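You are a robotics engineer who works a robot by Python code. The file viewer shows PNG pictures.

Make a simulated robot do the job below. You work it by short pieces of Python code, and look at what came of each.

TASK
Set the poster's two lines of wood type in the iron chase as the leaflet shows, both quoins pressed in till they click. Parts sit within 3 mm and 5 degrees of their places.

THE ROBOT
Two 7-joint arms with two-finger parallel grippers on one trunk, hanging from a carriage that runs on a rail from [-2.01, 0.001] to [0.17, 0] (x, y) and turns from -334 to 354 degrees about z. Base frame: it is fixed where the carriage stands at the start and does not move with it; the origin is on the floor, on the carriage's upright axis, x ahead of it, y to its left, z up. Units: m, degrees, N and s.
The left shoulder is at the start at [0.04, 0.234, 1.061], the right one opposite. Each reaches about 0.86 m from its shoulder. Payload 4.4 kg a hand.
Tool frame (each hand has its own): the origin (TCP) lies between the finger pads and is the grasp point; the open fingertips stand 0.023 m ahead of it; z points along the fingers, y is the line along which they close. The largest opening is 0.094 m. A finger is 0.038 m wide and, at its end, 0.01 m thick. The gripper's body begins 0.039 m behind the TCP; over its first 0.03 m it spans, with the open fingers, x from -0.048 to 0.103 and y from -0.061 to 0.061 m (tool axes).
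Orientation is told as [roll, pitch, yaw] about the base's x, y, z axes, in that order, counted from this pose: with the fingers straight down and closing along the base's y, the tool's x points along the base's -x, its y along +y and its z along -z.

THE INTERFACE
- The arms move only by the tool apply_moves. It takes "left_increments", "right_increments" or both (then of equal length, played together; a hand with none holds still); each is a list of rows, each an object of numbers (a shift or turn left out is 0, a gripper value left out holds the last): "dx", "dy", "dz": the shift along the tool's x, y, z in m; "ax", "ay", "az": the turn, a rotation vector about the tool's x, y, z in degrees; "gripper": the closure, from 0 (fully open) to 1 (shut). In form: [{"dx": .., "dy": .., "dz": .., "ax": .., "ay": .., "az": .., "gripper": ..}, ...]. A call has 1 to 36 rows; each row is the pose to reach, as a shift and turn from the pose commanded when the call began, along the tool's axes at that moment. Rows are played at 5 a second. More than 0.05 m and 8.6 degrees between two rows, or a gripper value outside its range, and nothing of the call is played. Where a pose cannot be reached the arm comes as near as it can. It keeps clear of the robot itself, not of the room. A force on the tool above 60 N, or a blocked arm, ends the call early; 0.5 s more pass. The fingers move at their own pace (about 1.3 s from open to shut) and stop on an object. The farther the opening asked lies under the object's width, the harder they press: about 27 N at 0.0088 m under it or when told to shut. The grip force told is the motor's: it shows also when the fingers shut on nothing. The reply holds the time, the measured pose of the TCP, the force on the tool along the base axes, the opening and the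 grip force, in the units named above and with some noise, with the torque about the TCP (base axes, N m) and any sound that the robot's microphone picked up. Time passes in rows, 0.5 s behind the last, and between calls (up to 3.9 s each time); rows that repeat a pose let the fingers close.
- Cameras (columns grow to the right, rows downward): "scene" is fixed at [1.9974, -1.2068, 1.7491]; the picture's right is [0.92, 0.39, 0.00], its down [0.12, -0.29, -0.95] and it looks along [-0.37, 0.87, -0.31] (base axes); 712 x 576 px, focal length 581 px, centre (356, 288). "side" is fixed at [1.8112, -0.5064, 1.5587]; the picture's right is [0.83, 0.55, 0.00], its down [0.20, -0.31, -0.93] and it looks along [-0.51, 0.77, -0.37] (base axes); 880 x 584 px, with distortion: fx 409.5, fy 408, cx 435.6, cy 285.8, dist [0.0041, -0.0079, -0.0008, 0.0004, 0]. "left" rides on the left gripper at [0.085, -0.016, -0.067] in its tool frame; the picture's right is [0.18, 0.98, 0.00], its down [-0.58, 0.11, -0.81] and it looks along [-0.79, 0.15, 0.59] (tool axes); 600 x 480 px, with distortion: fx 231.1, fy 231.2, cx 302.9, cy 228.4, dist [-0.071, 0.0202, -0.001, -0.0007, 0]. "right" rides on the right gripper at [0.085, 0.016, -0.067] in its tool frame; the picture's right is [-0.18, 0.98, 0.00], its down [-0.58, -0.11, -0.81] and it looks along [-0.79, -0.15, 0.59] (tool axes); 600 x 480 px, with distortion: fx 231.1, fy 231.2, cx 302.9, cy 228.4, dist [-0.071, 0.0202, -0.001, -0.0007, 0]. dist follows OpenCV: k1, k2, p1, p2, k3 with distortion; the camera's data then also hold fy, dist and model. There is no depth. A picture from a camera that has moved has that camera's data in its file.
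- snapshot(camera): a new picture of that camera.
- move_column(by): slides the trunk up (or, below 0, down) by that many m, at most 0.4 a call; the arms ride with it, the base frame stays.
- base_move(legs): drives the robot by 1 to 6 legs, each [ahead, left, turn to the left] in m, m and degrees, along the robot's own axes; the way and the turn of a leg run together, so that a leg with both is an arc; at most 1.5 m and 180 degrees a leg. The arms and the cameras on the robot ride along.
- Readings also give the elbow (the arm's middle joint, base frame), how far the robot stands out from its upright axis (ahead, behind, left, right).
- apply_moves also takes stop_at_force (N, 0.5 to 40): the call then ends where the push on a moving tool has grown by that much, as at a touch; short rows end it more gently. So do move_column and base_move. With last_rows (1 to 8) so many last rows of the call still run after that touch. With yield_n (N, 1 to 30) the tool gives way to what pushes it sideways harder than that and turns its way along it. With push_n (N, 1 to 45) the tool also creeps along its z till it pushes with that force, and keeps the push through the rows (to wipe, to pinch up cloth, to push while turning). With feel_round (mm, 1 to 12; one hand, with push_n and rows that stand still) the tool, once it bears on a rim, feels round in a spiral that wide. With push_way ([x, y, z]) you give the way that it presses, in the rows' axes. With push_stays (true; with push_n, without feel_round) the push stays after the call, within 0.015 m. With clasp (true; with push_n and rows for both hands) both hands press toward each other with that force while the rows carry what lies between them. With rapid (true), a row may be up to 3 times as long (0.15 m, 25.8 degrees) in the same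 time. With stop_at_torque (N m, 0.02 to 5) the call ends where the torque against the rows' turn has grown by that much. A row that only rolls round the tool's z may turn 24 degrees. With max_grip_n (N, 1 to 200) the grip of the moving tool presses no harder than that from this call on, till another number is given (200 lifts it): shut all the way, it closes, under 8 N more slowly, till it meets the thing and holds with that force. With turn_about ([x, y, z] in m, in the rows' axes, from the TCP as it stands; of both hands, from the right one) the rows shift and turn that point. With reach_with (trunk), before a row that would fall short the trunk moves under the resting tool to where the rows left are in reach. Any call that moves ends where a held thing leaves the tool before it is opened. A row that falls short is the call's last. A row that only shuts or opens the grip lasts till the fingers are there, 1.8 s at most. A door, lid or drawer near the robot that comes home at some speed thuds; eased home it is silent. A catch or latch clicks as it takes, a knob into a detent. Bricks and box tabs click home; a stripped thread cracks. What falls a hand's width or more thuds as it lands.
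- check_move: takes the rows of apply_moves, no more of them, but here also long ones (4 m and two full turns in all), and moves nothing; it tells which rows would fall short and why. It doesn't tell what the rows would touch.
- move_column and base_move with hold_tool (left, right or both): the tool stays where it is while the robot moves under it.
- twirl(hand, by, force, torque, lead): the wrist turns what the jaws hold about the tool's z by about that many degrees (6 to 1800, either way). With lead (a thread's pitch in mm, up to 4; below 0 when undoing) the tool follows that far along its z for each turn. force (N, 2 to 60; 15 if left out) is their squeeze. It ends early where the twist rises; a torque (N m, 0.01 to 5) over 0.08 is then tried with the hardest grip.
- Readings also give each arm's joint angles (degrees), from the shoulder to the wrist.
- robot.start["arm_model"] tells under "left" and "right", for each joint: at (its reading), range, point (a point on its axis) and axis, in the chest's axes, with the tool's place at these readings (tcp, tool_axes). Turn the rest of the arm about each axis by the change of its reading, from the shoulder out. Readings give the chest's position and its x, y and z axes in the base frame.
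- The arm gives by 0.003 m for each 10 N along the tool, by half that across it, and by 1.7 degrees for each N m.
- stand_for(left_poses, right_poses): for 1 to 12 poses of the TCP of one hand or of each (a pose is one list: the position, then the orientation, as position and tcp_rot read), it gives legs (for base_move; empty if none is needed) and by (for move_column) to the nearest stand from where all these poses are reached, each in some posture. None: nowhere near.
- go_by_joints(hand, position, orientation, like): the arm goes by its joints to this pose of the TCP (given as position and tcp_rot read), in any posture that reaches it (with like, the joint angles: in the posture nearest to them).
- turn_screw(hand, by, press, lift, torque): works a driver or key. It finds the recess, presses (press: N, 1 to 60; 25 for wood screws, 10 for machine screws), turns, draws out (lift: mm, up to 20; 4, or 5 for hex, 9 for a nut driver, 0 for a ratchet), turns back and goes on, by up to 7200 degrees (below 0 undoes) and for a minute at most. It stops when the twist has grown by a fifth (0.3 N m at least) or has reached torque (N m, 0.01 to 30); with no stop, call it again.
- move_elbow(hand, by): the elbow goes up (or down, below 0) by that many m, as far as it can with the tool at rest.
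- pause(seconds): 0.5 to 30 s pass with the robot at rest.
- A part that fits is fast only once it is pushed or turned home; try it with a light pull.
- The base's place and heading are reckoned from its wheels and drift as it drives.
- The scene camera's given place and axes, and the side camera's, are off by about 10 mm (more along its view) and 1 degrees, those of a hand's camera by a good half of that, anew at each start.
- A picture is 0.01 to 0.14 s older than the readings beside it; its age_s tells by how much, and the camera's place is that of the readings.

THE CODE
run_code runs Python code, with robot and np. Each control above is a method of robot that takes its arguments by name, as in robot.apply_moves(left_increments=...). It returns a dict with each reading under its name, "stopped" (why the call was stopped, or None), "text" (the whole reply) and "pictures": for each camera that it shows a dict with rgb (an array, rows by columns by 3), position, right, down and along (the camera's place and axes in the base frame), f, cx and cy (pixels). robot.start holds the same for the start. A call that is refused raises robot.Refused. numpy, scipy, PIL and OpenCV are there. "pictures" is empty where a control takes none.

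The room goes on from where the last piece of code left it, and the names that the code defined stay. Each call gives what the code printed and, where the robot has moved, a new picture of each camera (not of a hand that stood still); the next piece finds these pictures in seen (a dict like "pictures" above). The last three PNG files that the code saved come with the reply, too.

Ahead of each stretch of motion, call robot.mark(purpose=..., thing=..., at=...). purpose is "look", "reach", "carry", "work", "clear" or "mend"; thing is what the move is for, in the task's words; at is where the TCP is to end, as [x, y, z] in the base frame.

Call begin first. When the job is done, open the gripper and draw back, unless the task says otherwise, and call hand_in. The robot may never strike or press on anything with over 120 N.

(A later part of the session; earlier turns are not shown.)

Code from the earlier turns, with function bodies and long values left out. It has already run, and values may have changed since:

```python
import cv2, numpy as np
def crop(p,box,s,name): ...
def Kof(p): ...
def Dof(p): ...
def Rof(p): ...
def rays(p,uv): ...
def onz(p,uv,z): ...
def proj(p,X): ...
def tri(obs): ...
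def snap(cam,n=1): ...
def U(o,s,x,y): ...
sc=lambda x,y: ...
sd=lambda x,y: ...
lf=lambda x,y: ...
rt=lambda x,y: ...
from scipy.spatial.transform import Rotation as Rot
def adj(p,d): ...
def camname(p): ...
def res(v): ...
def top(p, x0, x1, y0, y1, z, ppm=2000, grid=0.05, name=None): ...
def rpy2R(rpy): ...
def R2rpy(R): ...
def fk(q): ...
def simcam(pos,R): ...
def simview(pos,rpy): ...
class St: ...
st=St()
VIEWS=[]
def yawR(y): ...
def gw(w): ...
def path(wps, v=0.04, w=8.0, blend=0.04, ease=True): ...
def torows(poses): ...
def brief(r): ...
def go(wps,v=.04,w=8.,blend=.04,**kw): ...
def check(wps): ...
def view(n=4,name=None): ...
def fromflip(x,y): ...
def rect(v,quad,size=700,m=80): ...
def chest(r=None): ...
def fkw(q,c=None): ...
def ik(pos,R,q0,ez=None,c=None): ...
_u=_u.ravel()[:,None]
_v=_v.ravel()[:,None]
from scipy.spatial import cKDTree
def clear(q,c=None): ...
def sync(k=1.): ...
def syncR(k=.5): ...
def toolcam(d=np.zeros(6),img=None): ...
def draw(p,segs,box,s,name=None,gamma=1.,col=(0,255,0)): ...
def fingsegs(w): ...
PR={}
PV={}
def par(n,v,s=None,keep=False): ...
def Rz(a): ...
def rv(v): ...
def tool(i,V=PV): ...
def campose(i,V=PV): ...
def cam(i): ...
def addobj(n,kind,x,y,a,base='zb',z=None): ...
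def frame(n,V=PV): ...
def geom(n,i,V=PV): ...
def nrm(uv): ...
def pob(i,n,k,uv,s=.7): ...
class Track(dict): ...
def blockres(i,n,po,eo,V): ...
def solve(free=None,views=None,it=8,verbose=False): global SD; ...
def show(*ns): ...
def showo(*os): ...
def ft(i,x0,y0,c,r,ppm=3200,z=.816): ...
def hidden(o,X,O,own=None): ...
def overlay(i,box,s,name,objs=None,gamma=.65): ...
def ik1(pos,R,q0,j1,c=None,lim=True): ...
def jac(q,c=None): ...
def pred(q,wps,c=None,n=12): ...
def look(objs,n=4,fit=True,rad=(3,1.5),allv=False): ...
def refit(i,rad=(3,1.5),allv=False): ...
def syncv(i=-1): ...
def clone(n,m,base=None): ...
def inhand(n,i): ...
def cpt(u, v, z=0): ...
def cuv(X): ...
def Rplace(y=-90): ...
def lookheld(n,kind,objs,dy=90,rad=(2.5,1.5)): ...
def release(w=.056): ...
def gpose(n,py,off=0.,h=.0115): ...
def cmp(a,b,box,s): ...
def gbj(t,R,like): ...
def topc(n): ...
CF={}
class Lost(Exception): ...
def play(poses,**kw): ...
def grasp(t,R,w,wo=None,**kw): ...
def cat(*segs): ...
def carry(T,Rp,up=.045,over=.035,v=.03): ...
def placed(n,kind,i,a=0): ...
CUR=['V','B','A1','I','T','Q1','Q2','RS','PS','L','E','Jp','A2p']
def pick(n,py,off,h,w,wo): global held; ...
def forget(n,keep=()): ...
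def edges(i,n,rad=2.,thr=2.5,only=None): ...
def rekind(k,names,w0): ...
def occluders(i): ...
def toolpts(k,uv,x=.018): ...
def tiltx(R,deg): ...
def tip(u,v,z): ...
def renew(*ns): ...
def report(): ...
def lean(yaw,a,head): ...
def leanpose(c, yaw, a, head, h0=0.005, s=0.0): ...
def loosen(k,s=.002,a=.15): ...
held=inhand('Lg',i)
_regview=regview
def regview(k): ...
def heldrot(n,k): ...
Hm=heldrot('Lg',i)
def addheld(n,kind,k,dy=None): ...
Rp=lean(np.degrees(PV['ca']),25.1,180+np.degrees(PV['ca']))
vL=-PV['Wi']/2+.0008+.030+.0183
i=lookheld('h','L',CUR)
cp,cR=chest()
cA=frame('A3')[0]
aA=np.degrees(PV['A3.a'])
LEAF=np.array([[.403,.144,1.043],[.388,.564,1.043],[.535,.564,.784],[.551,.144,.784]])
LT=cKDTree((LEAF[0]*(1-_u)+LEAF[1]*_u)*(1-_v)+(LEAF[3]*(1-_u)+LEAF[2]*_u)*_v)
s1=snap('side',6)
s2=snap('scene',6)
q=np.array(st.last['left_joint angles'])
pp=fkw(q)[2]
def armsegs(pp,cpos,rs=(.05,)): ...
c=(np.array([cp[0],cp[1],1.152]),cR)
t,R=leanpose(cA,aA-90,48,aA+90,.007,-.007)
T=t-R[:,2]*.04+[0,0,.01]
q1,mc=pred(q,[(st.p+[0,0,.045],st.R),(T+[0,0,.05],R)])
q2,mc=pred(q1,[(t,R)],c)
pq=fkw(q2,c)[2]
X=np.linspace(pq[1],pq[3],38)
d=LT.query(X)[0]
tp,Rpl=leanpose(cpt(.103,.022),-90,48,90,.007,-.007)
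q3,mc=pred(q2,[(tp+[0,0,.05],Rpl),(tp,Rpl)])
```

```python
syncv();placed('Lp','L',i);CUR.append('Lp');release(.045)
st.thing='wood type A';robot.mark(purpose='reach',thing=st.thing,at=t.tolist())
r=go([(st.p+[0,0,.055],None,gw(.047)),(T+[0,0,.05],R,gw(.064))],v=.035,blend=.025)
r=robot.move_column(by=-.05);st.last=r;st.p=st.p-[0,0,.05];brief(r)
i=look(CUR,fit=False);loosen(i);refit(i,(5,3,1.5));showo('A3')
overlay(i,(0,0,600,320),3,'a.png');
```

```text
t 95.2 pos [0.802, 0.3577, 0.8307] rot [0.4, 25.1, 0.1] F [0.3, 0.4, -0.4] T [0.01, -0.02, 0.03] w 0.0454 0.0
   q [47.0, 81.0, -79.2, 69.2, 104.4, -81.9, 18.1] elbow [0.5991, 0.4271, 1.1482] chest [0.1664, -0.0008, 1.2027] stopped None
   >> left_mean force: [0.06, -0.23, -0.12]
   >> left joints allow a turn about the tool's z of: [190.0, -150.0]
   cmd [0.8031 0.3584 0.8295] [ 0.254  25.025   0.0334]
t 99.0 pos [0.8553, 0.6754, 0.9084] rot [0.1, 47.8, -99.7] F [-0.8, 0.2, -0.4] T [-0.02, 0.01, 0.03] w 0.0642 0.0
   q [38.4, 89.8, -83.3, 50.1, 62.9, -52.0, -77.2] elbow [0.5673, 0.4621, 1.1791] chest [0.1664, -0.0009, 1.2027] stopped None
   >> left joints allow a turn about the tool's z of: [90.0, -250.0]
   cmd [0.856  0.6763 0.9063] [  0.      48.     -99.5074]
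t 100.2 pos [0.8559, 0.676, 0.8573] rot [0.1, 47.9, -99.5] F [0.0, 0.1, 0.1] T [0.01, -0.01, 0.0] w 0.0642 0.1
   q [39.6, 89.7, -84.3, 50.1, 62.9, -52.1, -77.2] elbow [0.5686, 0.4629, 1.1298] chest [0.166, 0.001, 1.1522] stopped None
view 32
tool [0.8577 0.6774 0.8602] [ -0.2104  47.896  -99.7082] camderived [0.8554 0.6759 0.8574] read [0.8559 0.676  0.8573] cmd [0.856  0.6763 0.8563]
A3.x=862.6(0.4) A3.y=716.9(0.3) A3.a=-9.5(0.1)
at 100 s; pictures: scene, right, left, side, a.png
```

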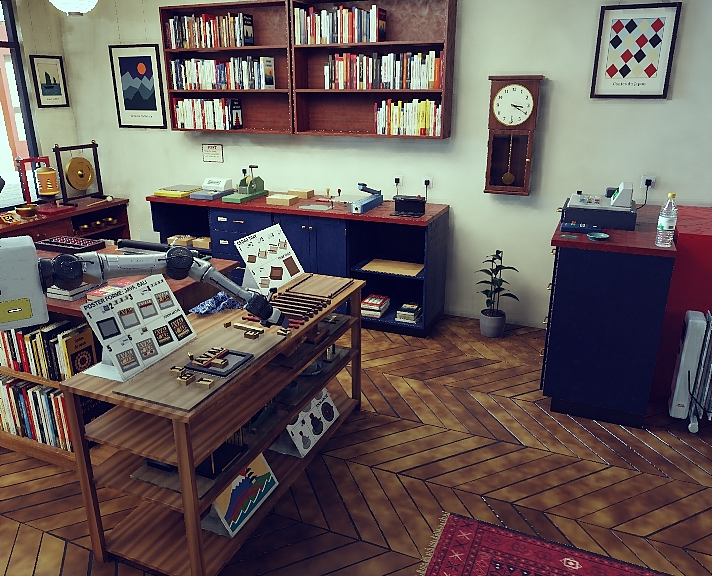

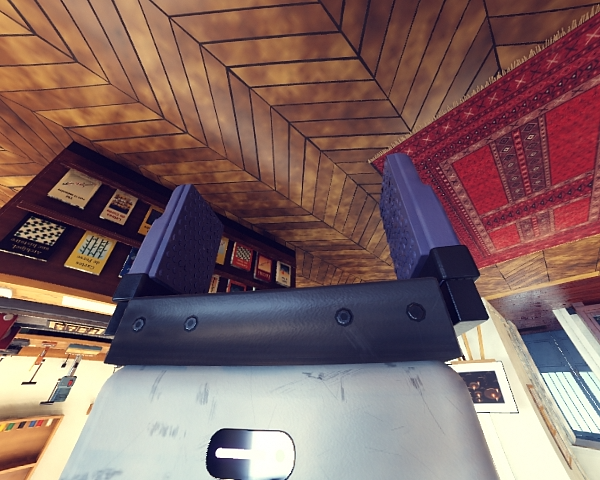

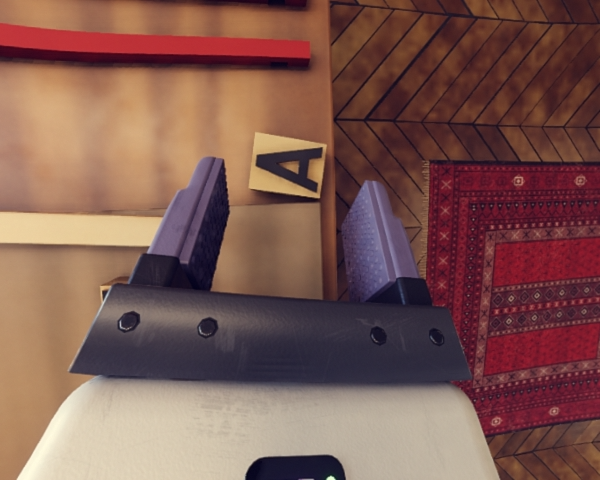

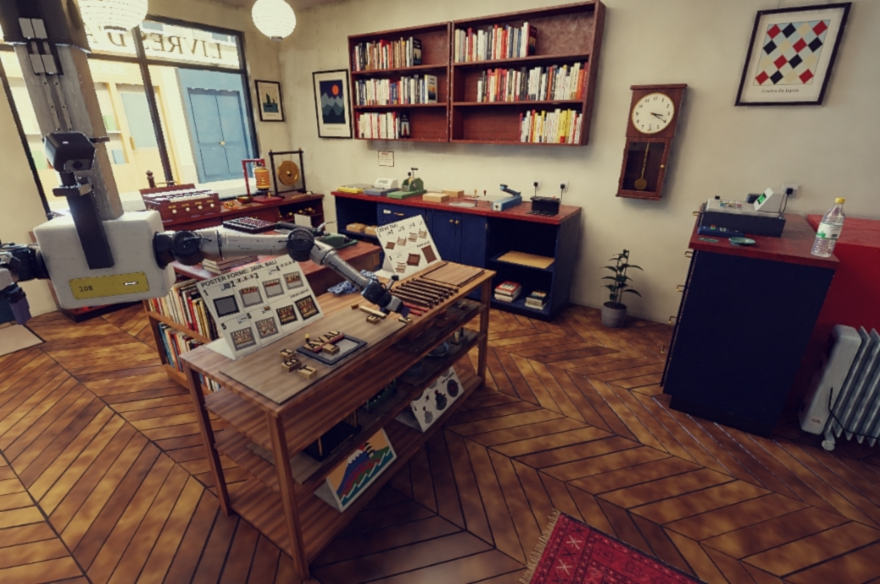

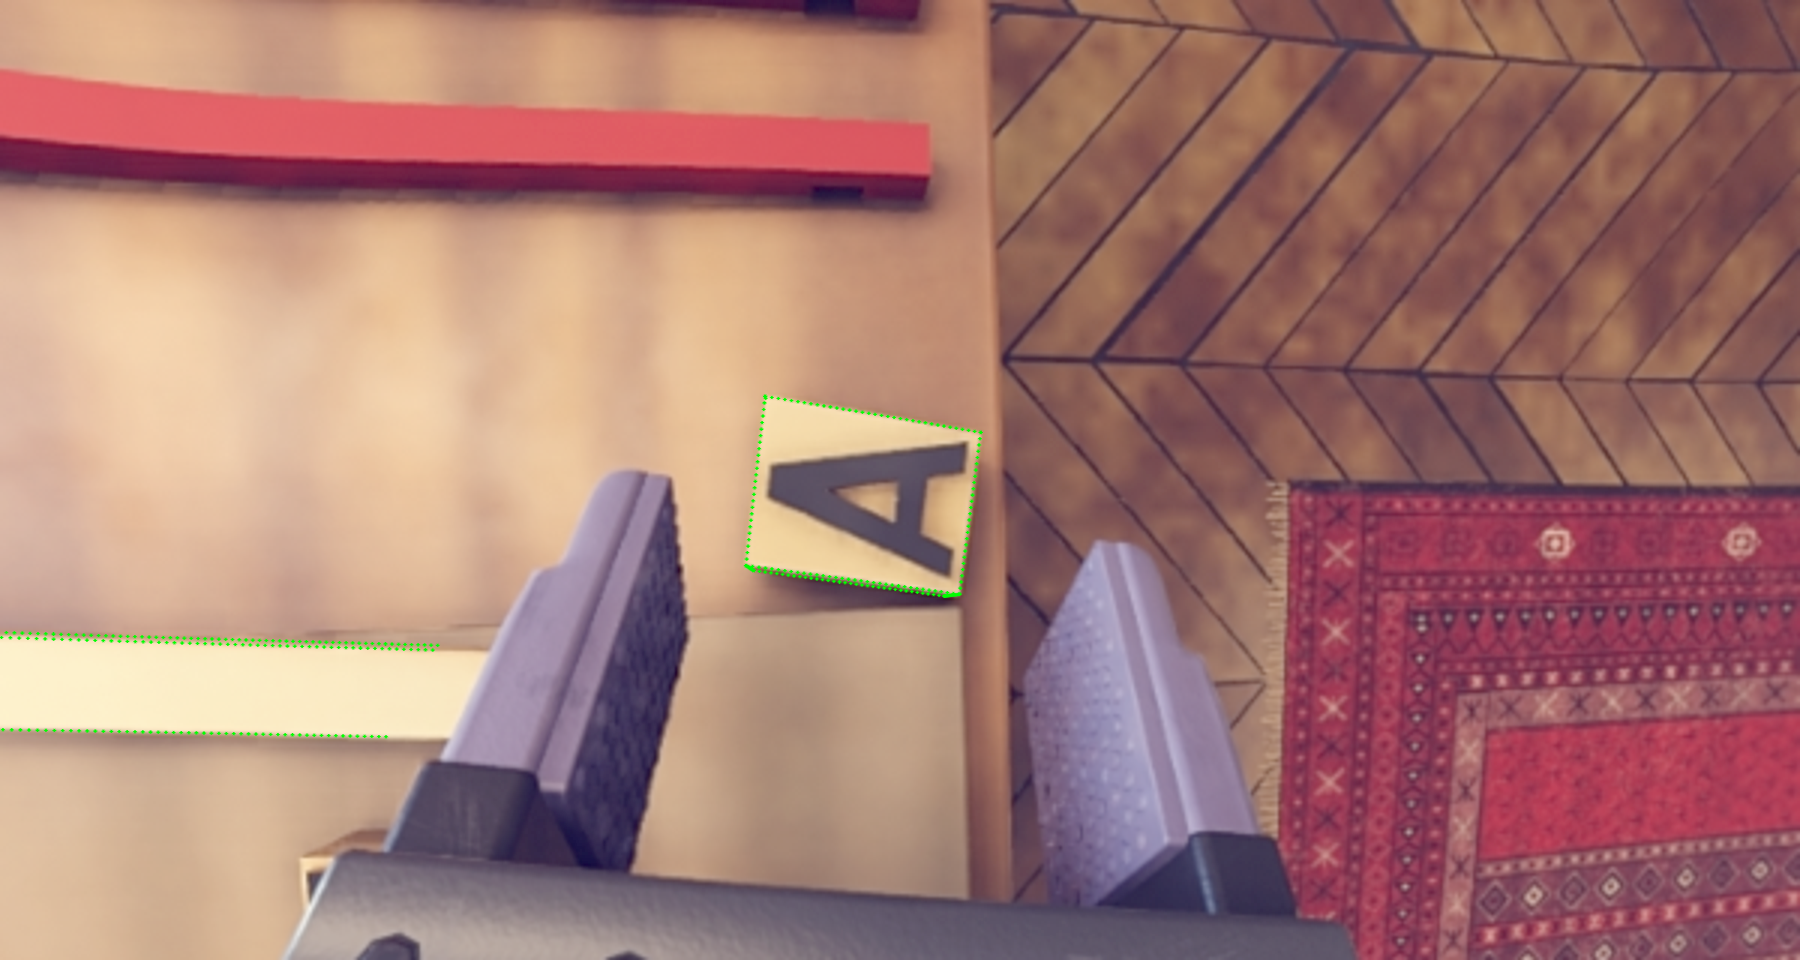

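```python
syncv();cA=frame('A3')[0];aA=np.degrees(PV['A3.a'])
t,R=leanpose(cA,aA-90,48,aA+90,.007,-.006)
ck=robot.check_move(left_increments=torows(path([(t-R[:,2]*.022,R,None),(t,R,None)],v=.016)))['text'];print(ck)
print(pred(st.last['left_joint angles'],[(t+VIEWS[i]['tc']-st.p,R)]))
if 'every row is in reach' in ck:
    r=grasp(t,R,.05,.061)
    CUR.remove('A3');clone('A3','A3g');i=look(CUR+['A3g'],fit=False);loosen(i)
    for j in range(3): PV['v%dt%d'%(i,j)]=PV['v%dt%d'%(i-1,j)];PR['v%dt%d'%(i,j)]=(PV['v%dt%d'%(i,j)],.0012)
    refit(i,(4,2.5,1.5));showo('A3','A3g');held=inhand('A3g',i);Hm=heldrot('A3g',i)
    overlay(i,(0,0,600,320),2.5,'a.png');print(clear(st.last['left_joint angles']))
```

```text
every row is in reach
(array([ 34.9,  79.3, -86. ,  29.3,  73.8, -43.5, -87.6]), array([0.0848, 0.186 , 0.333 ]))
t 102.3 pos [0.8575, 0.704, 0.8165] rot [0.4, 47.9, -99.0] F [-0.4, 0.4, 0.7] T [-0.01, 0.01, 0.03] w 0.0492 26.8
   q [34.5, 79.8, -85.5, 30.4, 73.1, -43.4, -86.5] elbow [0.5893, 0.4333, 1.0757] chest [0.1658, 0.0011, 1.1522] stopped None
   >> left joints allow a turn about the tool's z of: [80.0, -260.0]
   cmd [0.8609 0.7067 0.8192] [  0.      48.     -99.5215]
view 33
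tool [0.8611 0.7061 0.8187] [  0.4994  48.0388 -99.1919] camderived [0.8587 0.7045 0.8167] read [0.8575 0.704  0.8165] cmd [0.8609 0.7067 0.8192]
A3.x=862.7(0.4) A3.y=716.9(0.3) A3.a=-9.5(0.1)
A3g.x=861.0(1.2) A3g.y=717.3(1.3) A3g.a=-9.7(0.3)
in hand [-0.0193 -0.0022  0.0323] 89.46407940575132
[0.0853 0.1859 0.3321]
at 102 s; pictures: scene, left, side, a.png
```

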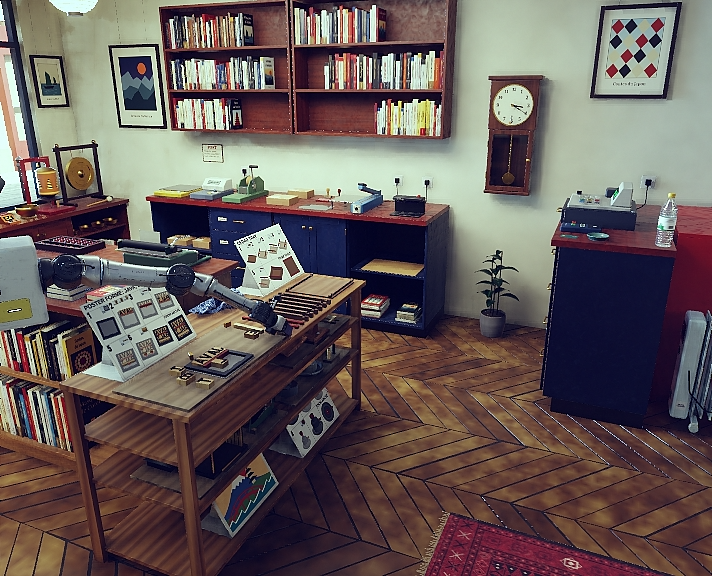

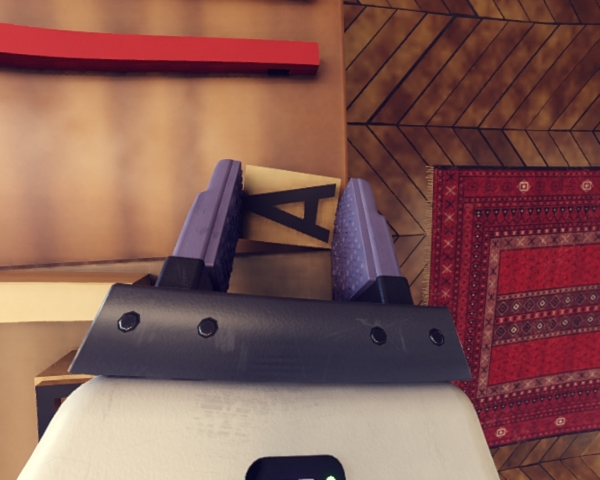

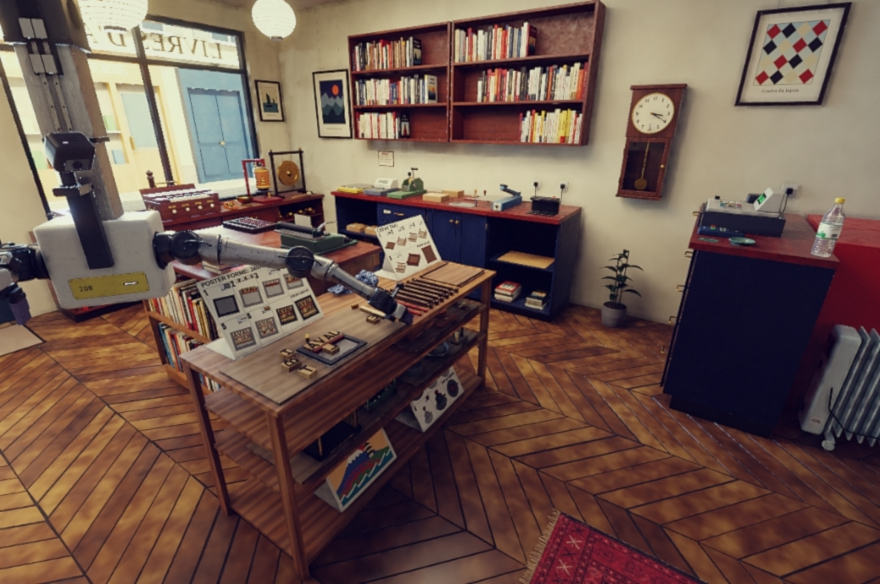

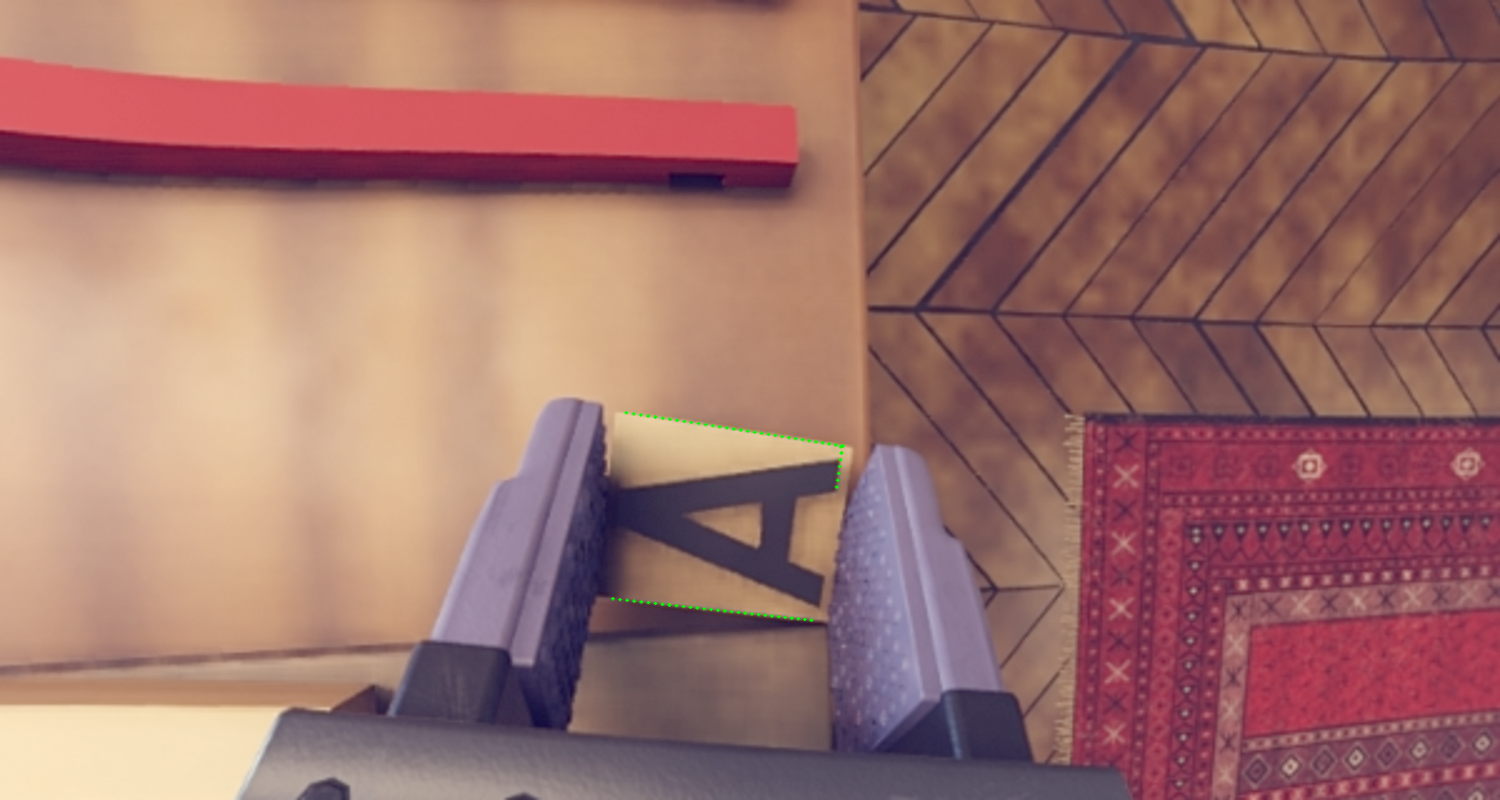

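```python
syncv();ca=np.degrees(PV['ca']);Rp=lean(ca-90,48,ca+90)
Hm=Rp.T@Rz(PV['ca'])
uB=.1025;vA3=cuv(frame('Lp')[0])[1]+.0185+.019+.008
qq=st.last['left_joint angles']
seq=[('A3up',st.p+[0,0,.045],st.R),('A3',cpt(uB,vA3)-Rp@held,Rp),('I',[.695,.249,.826],yawR(-86.5)),('c',[.81,.32,.83],yawR(-90)),('B',[.76,.215,.826],yawR(-180)),('c',[.81,.43,.83],yawR(-90)),('PS',[.71,.681,.82],yawR(-4)),('c',[.83,.38,.83],yawR(-90)),('Q1',[.66,.369,.826],yawR(-40)),('c',[.85,.345,.83],yawR(-90)),('Q2',[.606,.681,.826],yawR(-102))]
for n,p,R_ in seq:
    qq,mc=pred(qq,[(p,R_)],n=8);print(n,qq,mc)
print(vA3, 'body low over the foot',(Rp@(np.array([-.048,0,-.039])-held))[2], 'finger low corner',Rp@(np.array([-.019,0,.023])-held))
```

```text
A3up [ 38.9  86.5 -84.   38.9  68.5 -48.1 -86. ] [0.0871 0.1877 0.3345]
A3 [ 46.1  84.3 -77.5  91.7  51.6 -95.4 -38.5] [0.0972 0.1962 0.2744]
I [ 44.8  96.7 -79.2 120.3  75.6 -58.3 -23.1] [0.0996 0.1972 0.1537]
c [ 47.5  92.3 -76.   93.9  89.7 -61.5 -53. ] [0.1079 0.1974 0.1681]
B [  48.5   87.4  -74.9  109.    79.1  -65.8 -121.2] [0.1021 0.2011 0.2157]
c [ 45.   97.8 -80.8  83.1 101.5 -55.8 -72.5] [0.1049 0.1964 0.2228]
PS [  44.9  100.6 -114.4   51.8  152.2  -49.6  -44.6] [0.1156 0.181  0.2095]
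c [ 43.3  93.4 -73.9  84.1  96.3 -59.9 -65.4] [0.1093 0.188  0.2096]
Q1 [ 36.4 110.8 -85.7 118.   83.  -40.8   6.3] [0.1129 0.1918 0.1248]
c [ 43.5  88.7 -69.4  82.5  92.6 -64.2 -61.9] [0.1037 0.199  0.1474]
Q2 [  56.8  116.3 -122.1   72.5  137.5  -41.6 -137.7] [0.1117 0.1399 0.1331]
0.023859789787449112 body low over the foot 0.026368241011265458 finger low corner [-0.     -0.0067  0.0064]
at 102 s; pictures: none, as the robot has not moved
```

```python
robot.mark(purpose='carry',thing=st.thing,at=(cpt(uB,vA3,.001)-Rp@held).tolist())
T=cpt(uB,vA3,.02)-Rp@held
r=play(cat(([(st.p+[0,0,.006],None,None)],dict(v=.006)),([(st.p+[-.002,0,.02],None,None)],dict(v=.015)),([(st.p+[-.012,-.02,.052],None,None),(T+[0,0,.022],Rp,None),(T,None,None)],dict(v=.03,blend=.015))))
i=lookheld('h','W',CUR,rad=(4,2.5,1.5));report()
overlay(i,(0,0,600,320),3,'a.png');
```

```text
t 105.7 pos [0.8083, 0.3911, 0.8472] rot [0.2, 48.1, -90.0] F [-0.4, 0.2, 0.0] T [-0.01, 0.02, 0.01] w 0.0487 27.2
   q [41.1, 85.8, -70.5, 94.2, 51.5, -97.5, -39.1] elbow [0.5828, 0.4441, 1.1156] chest [0.1657, 0.0011, 1.1522] stopped None
   >> left joints allow a turn about the tool's z of: [130.0, -210.0]
   cmd [0.8121 0.393  0.8512] [  0.      48.     -90.0375]
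view 34
tool [0.8095 0.3914 0.8468] [ -0.1937  48.0697 -90.2552] err [-2.5494 -1.6033 -4.4248] held uvz [99.8222 22.3121 15.5613]
Jp+ [25.1 57.6  0. ] -0.1
A2p+ [25.2 23.3  0. ] 0.2
Vp+ [ 25.3 -14.5   0. ] 0.3
A1p+ [ 25.5 -53.1   0. ] 0.2
RSp [56.1 -0.3  0. ] -0.1
Lp [ 88.3 -22.3   0. ] 0.2
at 106 s; pictures: scene, left, side, a.png
```

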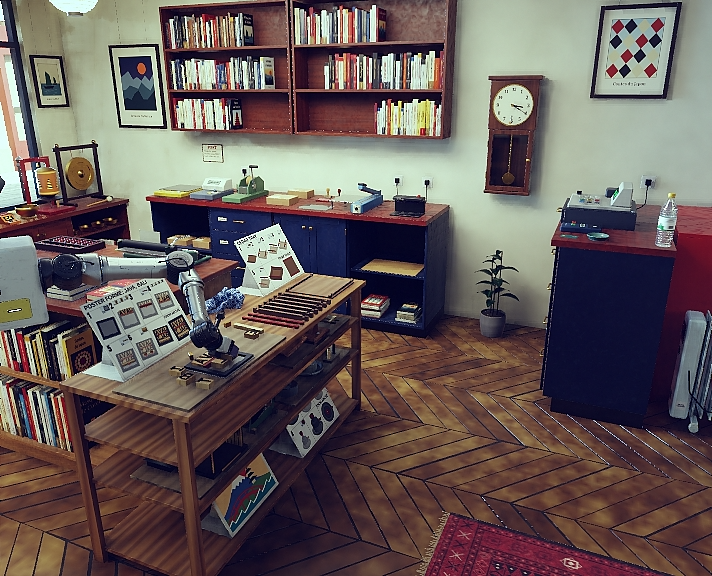

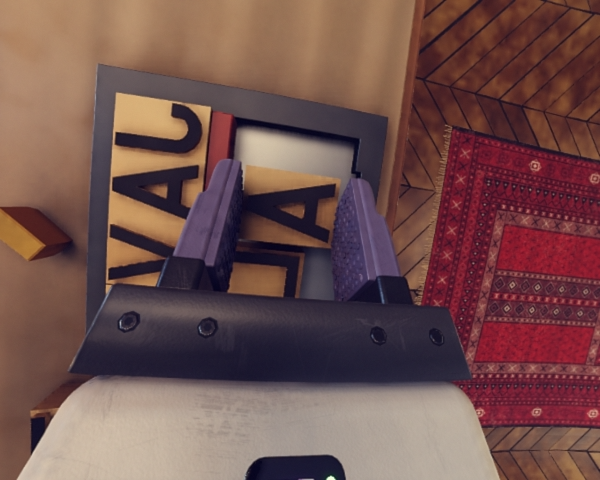

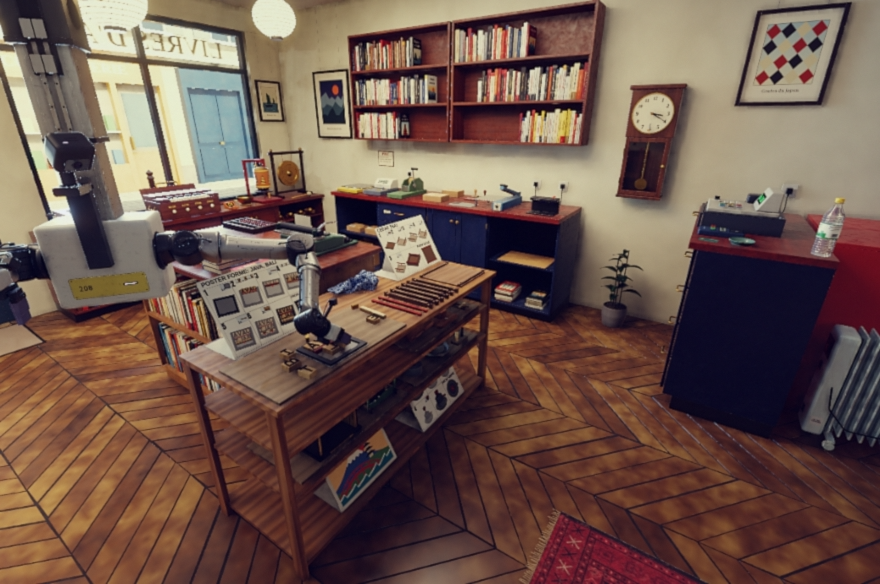

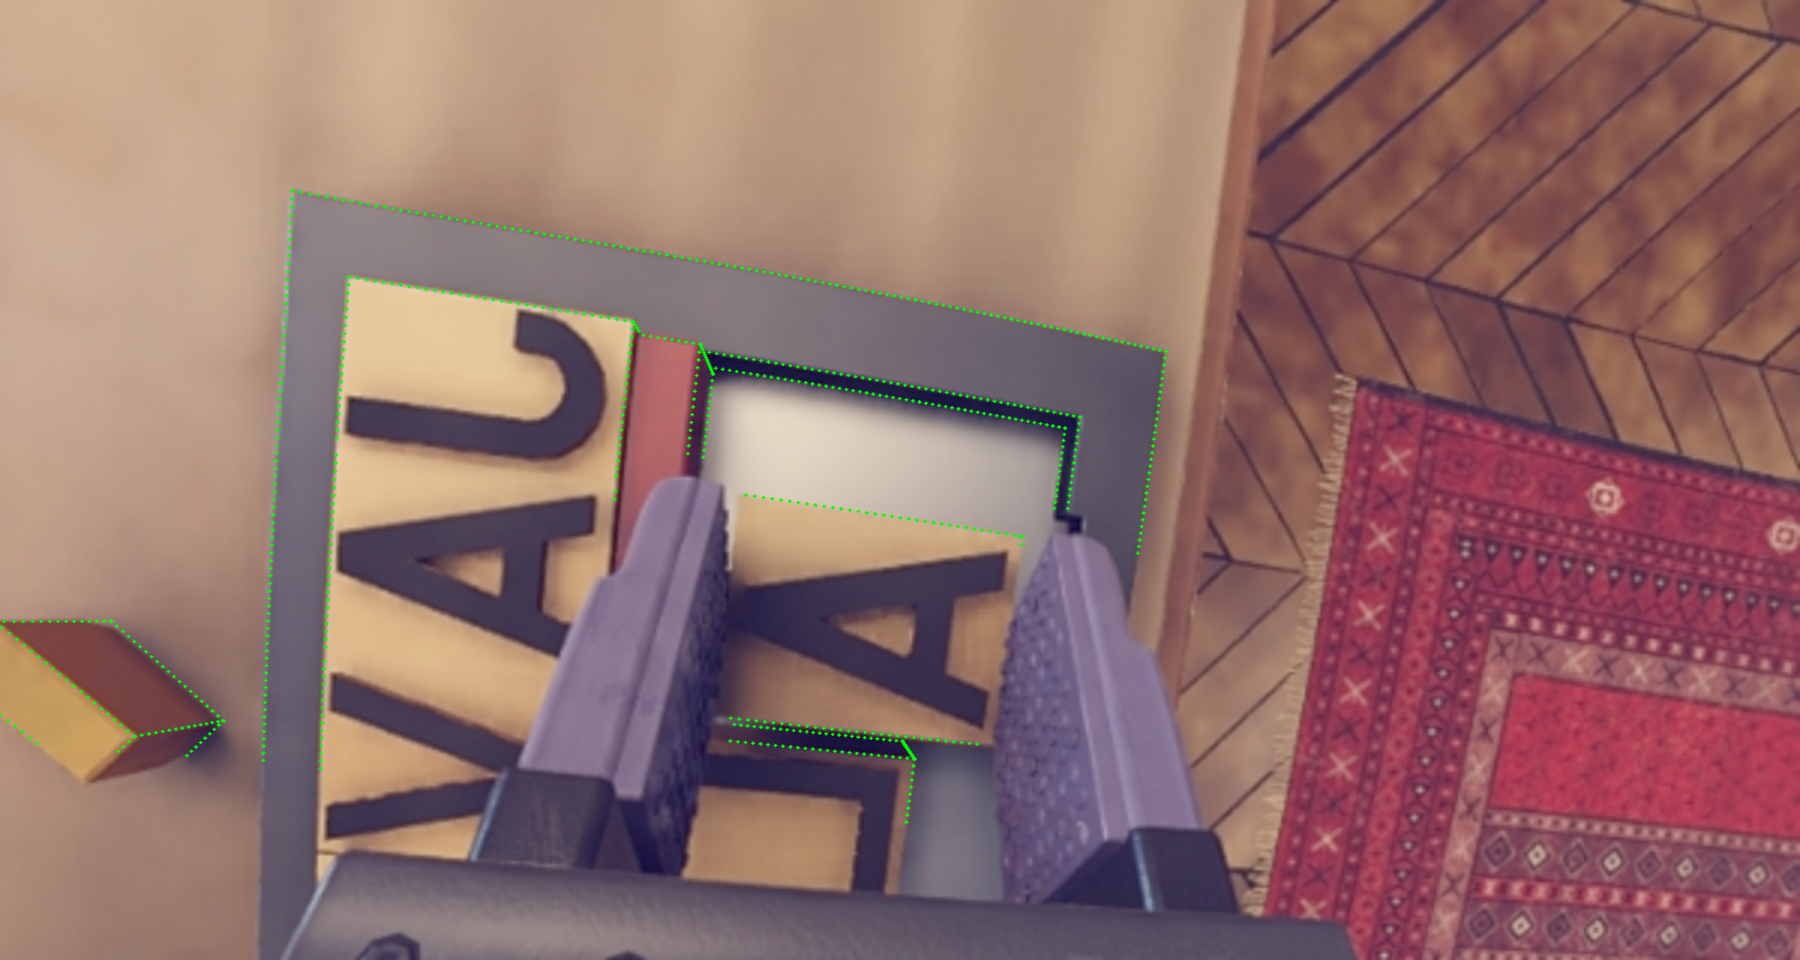

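```python
syncv()
r=go([(cpt(uB,.0235,.012)-Rp@held,Rp,None),(cpt(uB,.0235,.0007)-Rp@held,None,None)],v=.004,blend=.002,stop_at_force=3)
i=lookheld('h','W',CUR)
overlay(i,(80,40,480,300),3,'a.png');
```

```text
t 107.2 pos [0.8131, 0.3927, 0.8334] rot [0.2, 48.1, -90.0] F [0.3, -0.4, -0.4] T [-0.01, 0.03, -0.03] w 0.0487 26.7
   q [40.3, 84.5, -71.0, 92.0, 50.9, -95.9, -39.1] elbow [0.5867, 0.4412, 1.1109] chest [0.1657, 0.001, 1.1522] stopped None
   >> left joints allow a turn about the tool's z of: [130.0, -210.0]
   cmd [0.8121 0.3926 0.8319] [  0.      48.     -90.0375]
view 35
tool [0.813  0.3935 0.8329] [ -0.0285  48.1664 -90.2543] err [0.8407 0.9305 1.0202] held uvz [103.3233  24.548    1.7258]
at 107 s; pictures: scene, left, side, a.png
```

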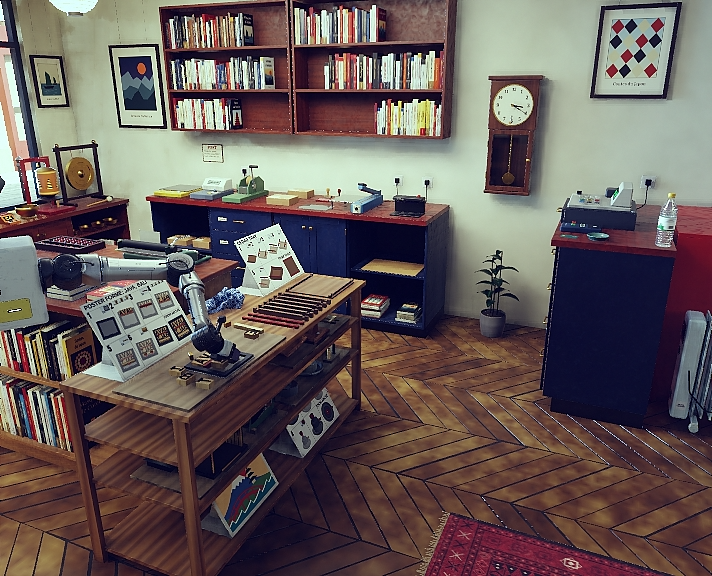

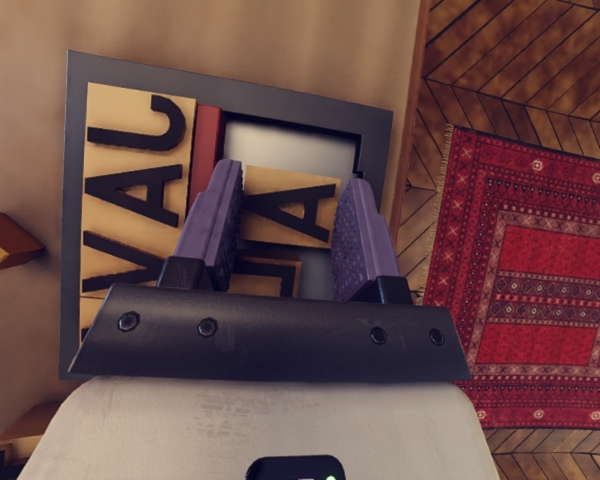

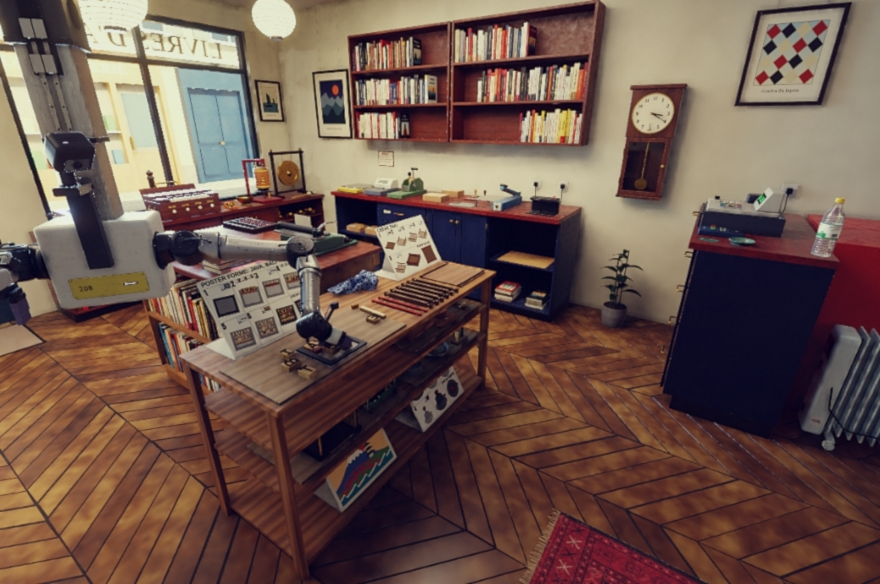

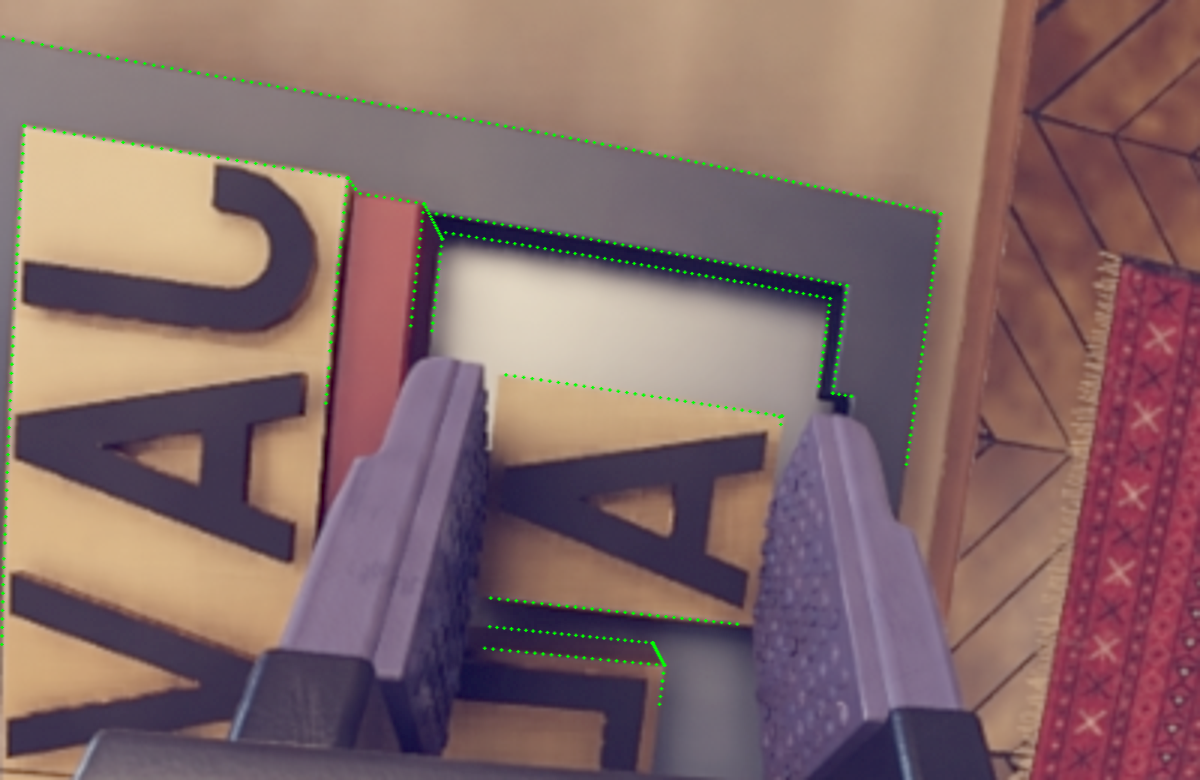

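```python
syncv();placed('A3p','W',i);CUR.append('A3p');release(.055)
t,R=gpose('I',-90,-.006,.0108);T=t+[0,0,.055]
st.thing='wood type I';robot.mark(purpose='reach',thing=st.thing,at=t.tolist())
r=play(cat(([(st.p+[0,0,.018],None,None)],dict(v=.012)),([(st.p+[0,0,.055],None,gw(.056)),(T,R,gw(.06))],dict(v=.035,blend=.018))))
i=look(CUR);showo('I','B')
c,Rb,d=frame('I');print((geom('B',i)[:4]-c)@Rb)
overlay(i,(0,0,600,320),2.5,'a.png');top(cam(i),.655,.735,.21,.29,PV['zb']+.0225,10000,grid=0,name='b.png');
```

```text
t 108.2 pos [0.8128, 0.3928, 0.8331] rot [0.2, 48.1, -90.0] F [-0.2, 0.2, -0.2] T [0.01, -0.02, 0.0] w 0.0551 0.2
   q [40.3, 84.5, -71.0, 92.0, 50.9, -95.9, -39.1] elbow [0.5877, 0.44, 1.1091] chest [0.1657, 0.0011, 1.1522] stopped None
   >> left_mean force: [0.05, -0.06, -0.08]
   >> left joints allow a turn about the tool's z of: [130.0, -210.0]
   cmd [0.813  0.3935 0.8329] [ -0.0285  48.1664 -90.2543]
t 111.2 pos [0.6946, 0.2423, 0.8814] rot [0.1, 0.0, -86.2] F [-0.4, -0.9, 0.3] T [0.01, 0.01, -0.02] w 0.0608 0.1
   q [49.8, 100.2, -75.2, 124.3, 81.1, -65.8, -24.1] elbow [0.5309, 0.4888, 1.1842] chest [0.1666, 0.0013, 1.1531] stopped None
   >> left joints allow a turn about the tool's z of: [140.0, -190.0]
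   cmd [0.6958 0.2434 0.8814] [  0.       0.     -86.3122]
view 36
tool [0.6963 0.242  0.8815] [ -0.1024  -0.1139 -86.3199] camderived [0.6964 0.2423 0.8829] read [0.6946 0.2423 0.8814] cmd [0.6958 0.2434 0.8814]
I.x=695.5(0.1) I.y=249.3(0.1) I.a=3.8(0.1)
B.x=760.3(0.1) B.y=215.3(0.1) B.a=-90.1(0.1)
[[ 0.0444 -0.0118  0.0197]
 [ 0.0838 -0.0145  0.0197]
 [ 0.0804 -0.0647  0.0197]
 [ 0.041  -0.062   0.0197]]
at 111 s; pictures: scene, left, side, a.png, b.png
```

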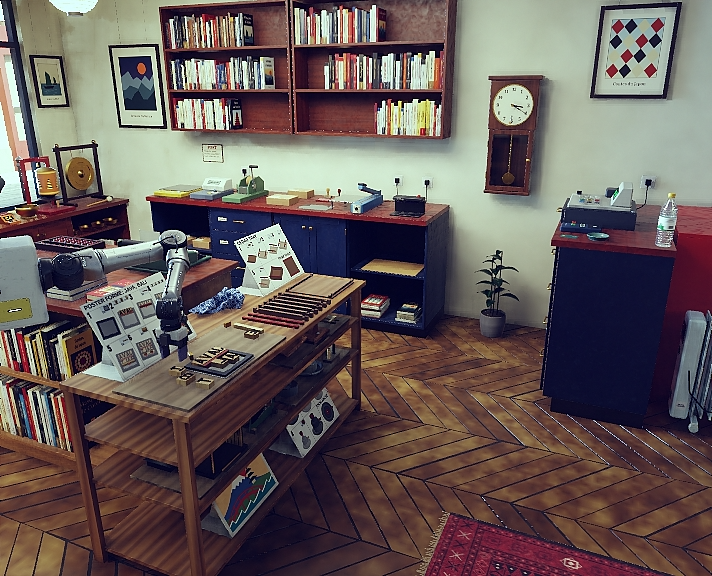

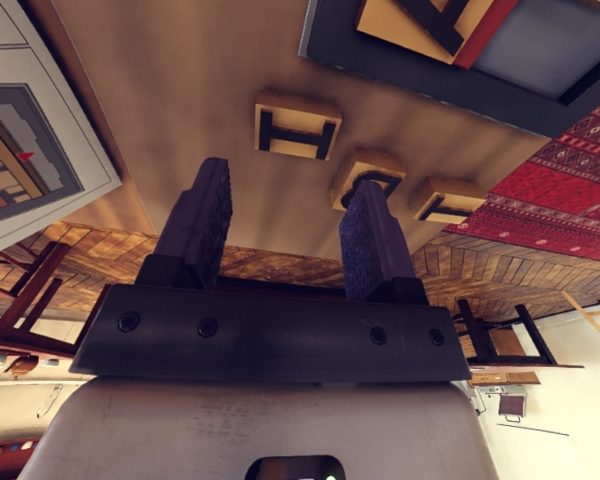

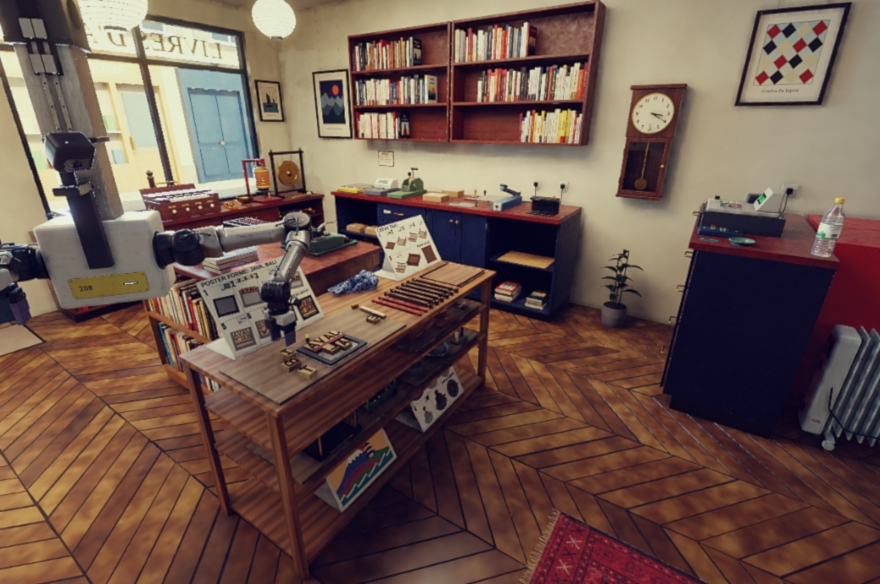

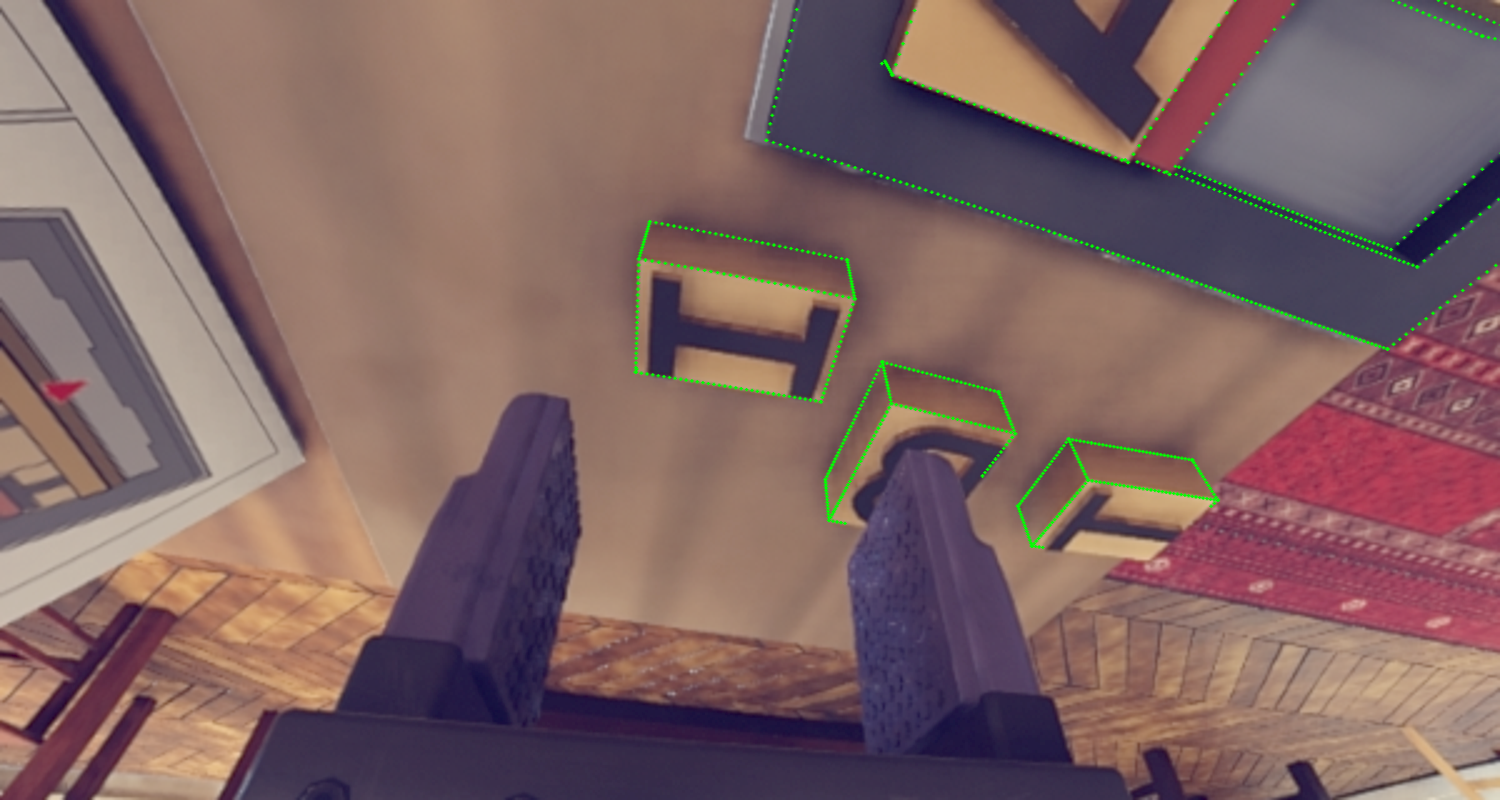

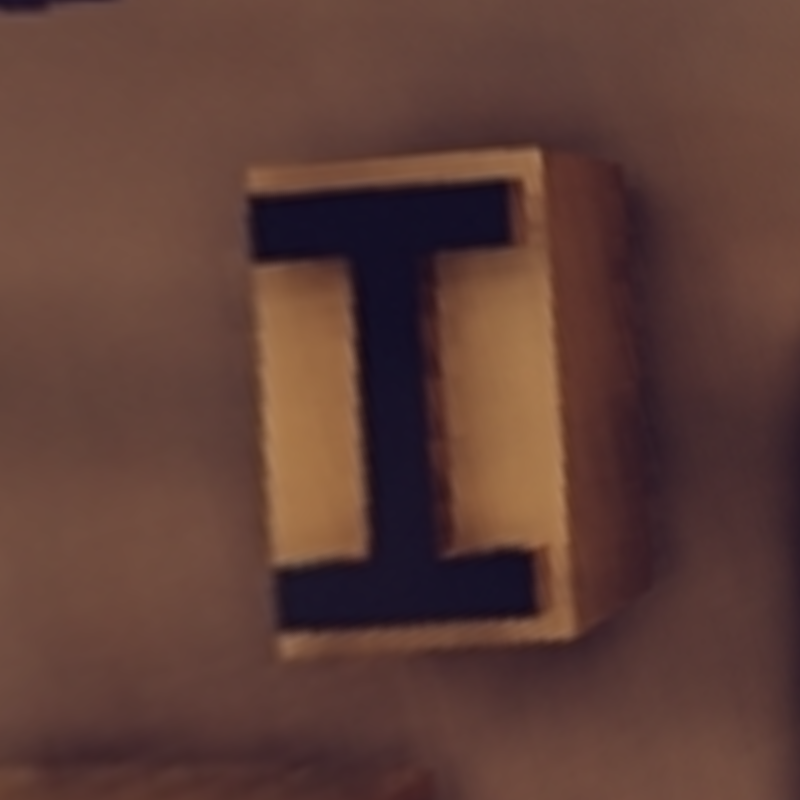

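```python
i=pick('I',-90,-.006,.0112,.05,.058);Rp=Rplace(-90);Hm=Rp.T@Rz(PV['ca'])
syncv();vI=-PV['Wi']/2+.015+.0012
robot.mark(purpose='carry',thing=st.thing,at=(cpt(uB,vI,.001)-Rp@held).tolist())
r=carry(cpt(uB+.001,vI-.004,.015)-Rp@held,Rp,over=.03)
i=lookheld('h','I',CUR);report();print(vI)
overlay(i,(0,0,600,320),3,'a.png');
```

```text
t 113.2 pos [0.6951, 0.2431, 0.8273] rot [0.1, 0.0, -86.3] F [0.9, -0.4, 0.3] T [0.03, -0.01, -0.03] w 0.049 27.2
   q [45.5, 96.2, -79.3, 120.5, 75.5, -59.1, -22.2] elbow [0.5443, 0.4775, 1.162] chest [0.1666, 0.0014, 1.1531] stopped None
   >> left joints allow a turn about the tool's z of: [150.0, -190.0]
   cmd [0.6959 0.2434 0.8267] [  0.       0.     -86.2292]
view 37
tool [0.6959 0.2435 0.8271] [ -0.1162  -0.1397 -86.3187] camderived [0.6955 0.2435 0.8267] read [0.6951 0.2431 0.8273] cmd [0.6959 0.2434 0.8267]
I.x=695.5(0.1) I.y=249.3(0.1) I.a=3.8(0.1)
Ig.x=695.6(0.2) Ig.y=248.9(0.2) Ig.a=3.8(0.3)
in hand [0.0056 0.0002 0.0345] 90.12242871106993
t 115.7 pos [0.8127, 0.3144, 0.8459] rot [0.3, 0.0, -89.8] F [-0.9, -0.8, 0.1] T [-0.01, 0.02, 0.03] w 0.0491 27.4
   q [46.5, 93.0, -72.7, 95.0, 89.6, -63.6, -52.2] elbow [0.5632, 0.4687, 1.1509] chest [0.1666, 0.0014, 1.1531] stopped None
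   >> left joints allow a turn about the tool's z of: [120.0, -220.0]
   cmd [0.8131 0.314  0.8448] [  0.     0.   -90.06]
view 38
tool [0.813  0.3147 0.8449] [  0.1525  -0.0673 -89.9743] err [-0.0662  0.6931  0.1645] held uvz [103.4953 -59.9246  15.2025]
Jp+ [25.  57.6  0. ] -0.1
A2p+ [25.1 23.4  0. ] 0.2
Vp+ [ 25.2 -14.5   0. ] 0.1
A1p+ [ 25.2 -53.1   0. ] 0.0
RSp [56.1 -0.3  0. ] 0.1
Lp [ 88.3 -22.8   0. ] 0.1
A3p [103.4  24.3   0. ] -0.2
-0.056570015163282035
at 116 s; pictures: scene, left, side, a.png
```

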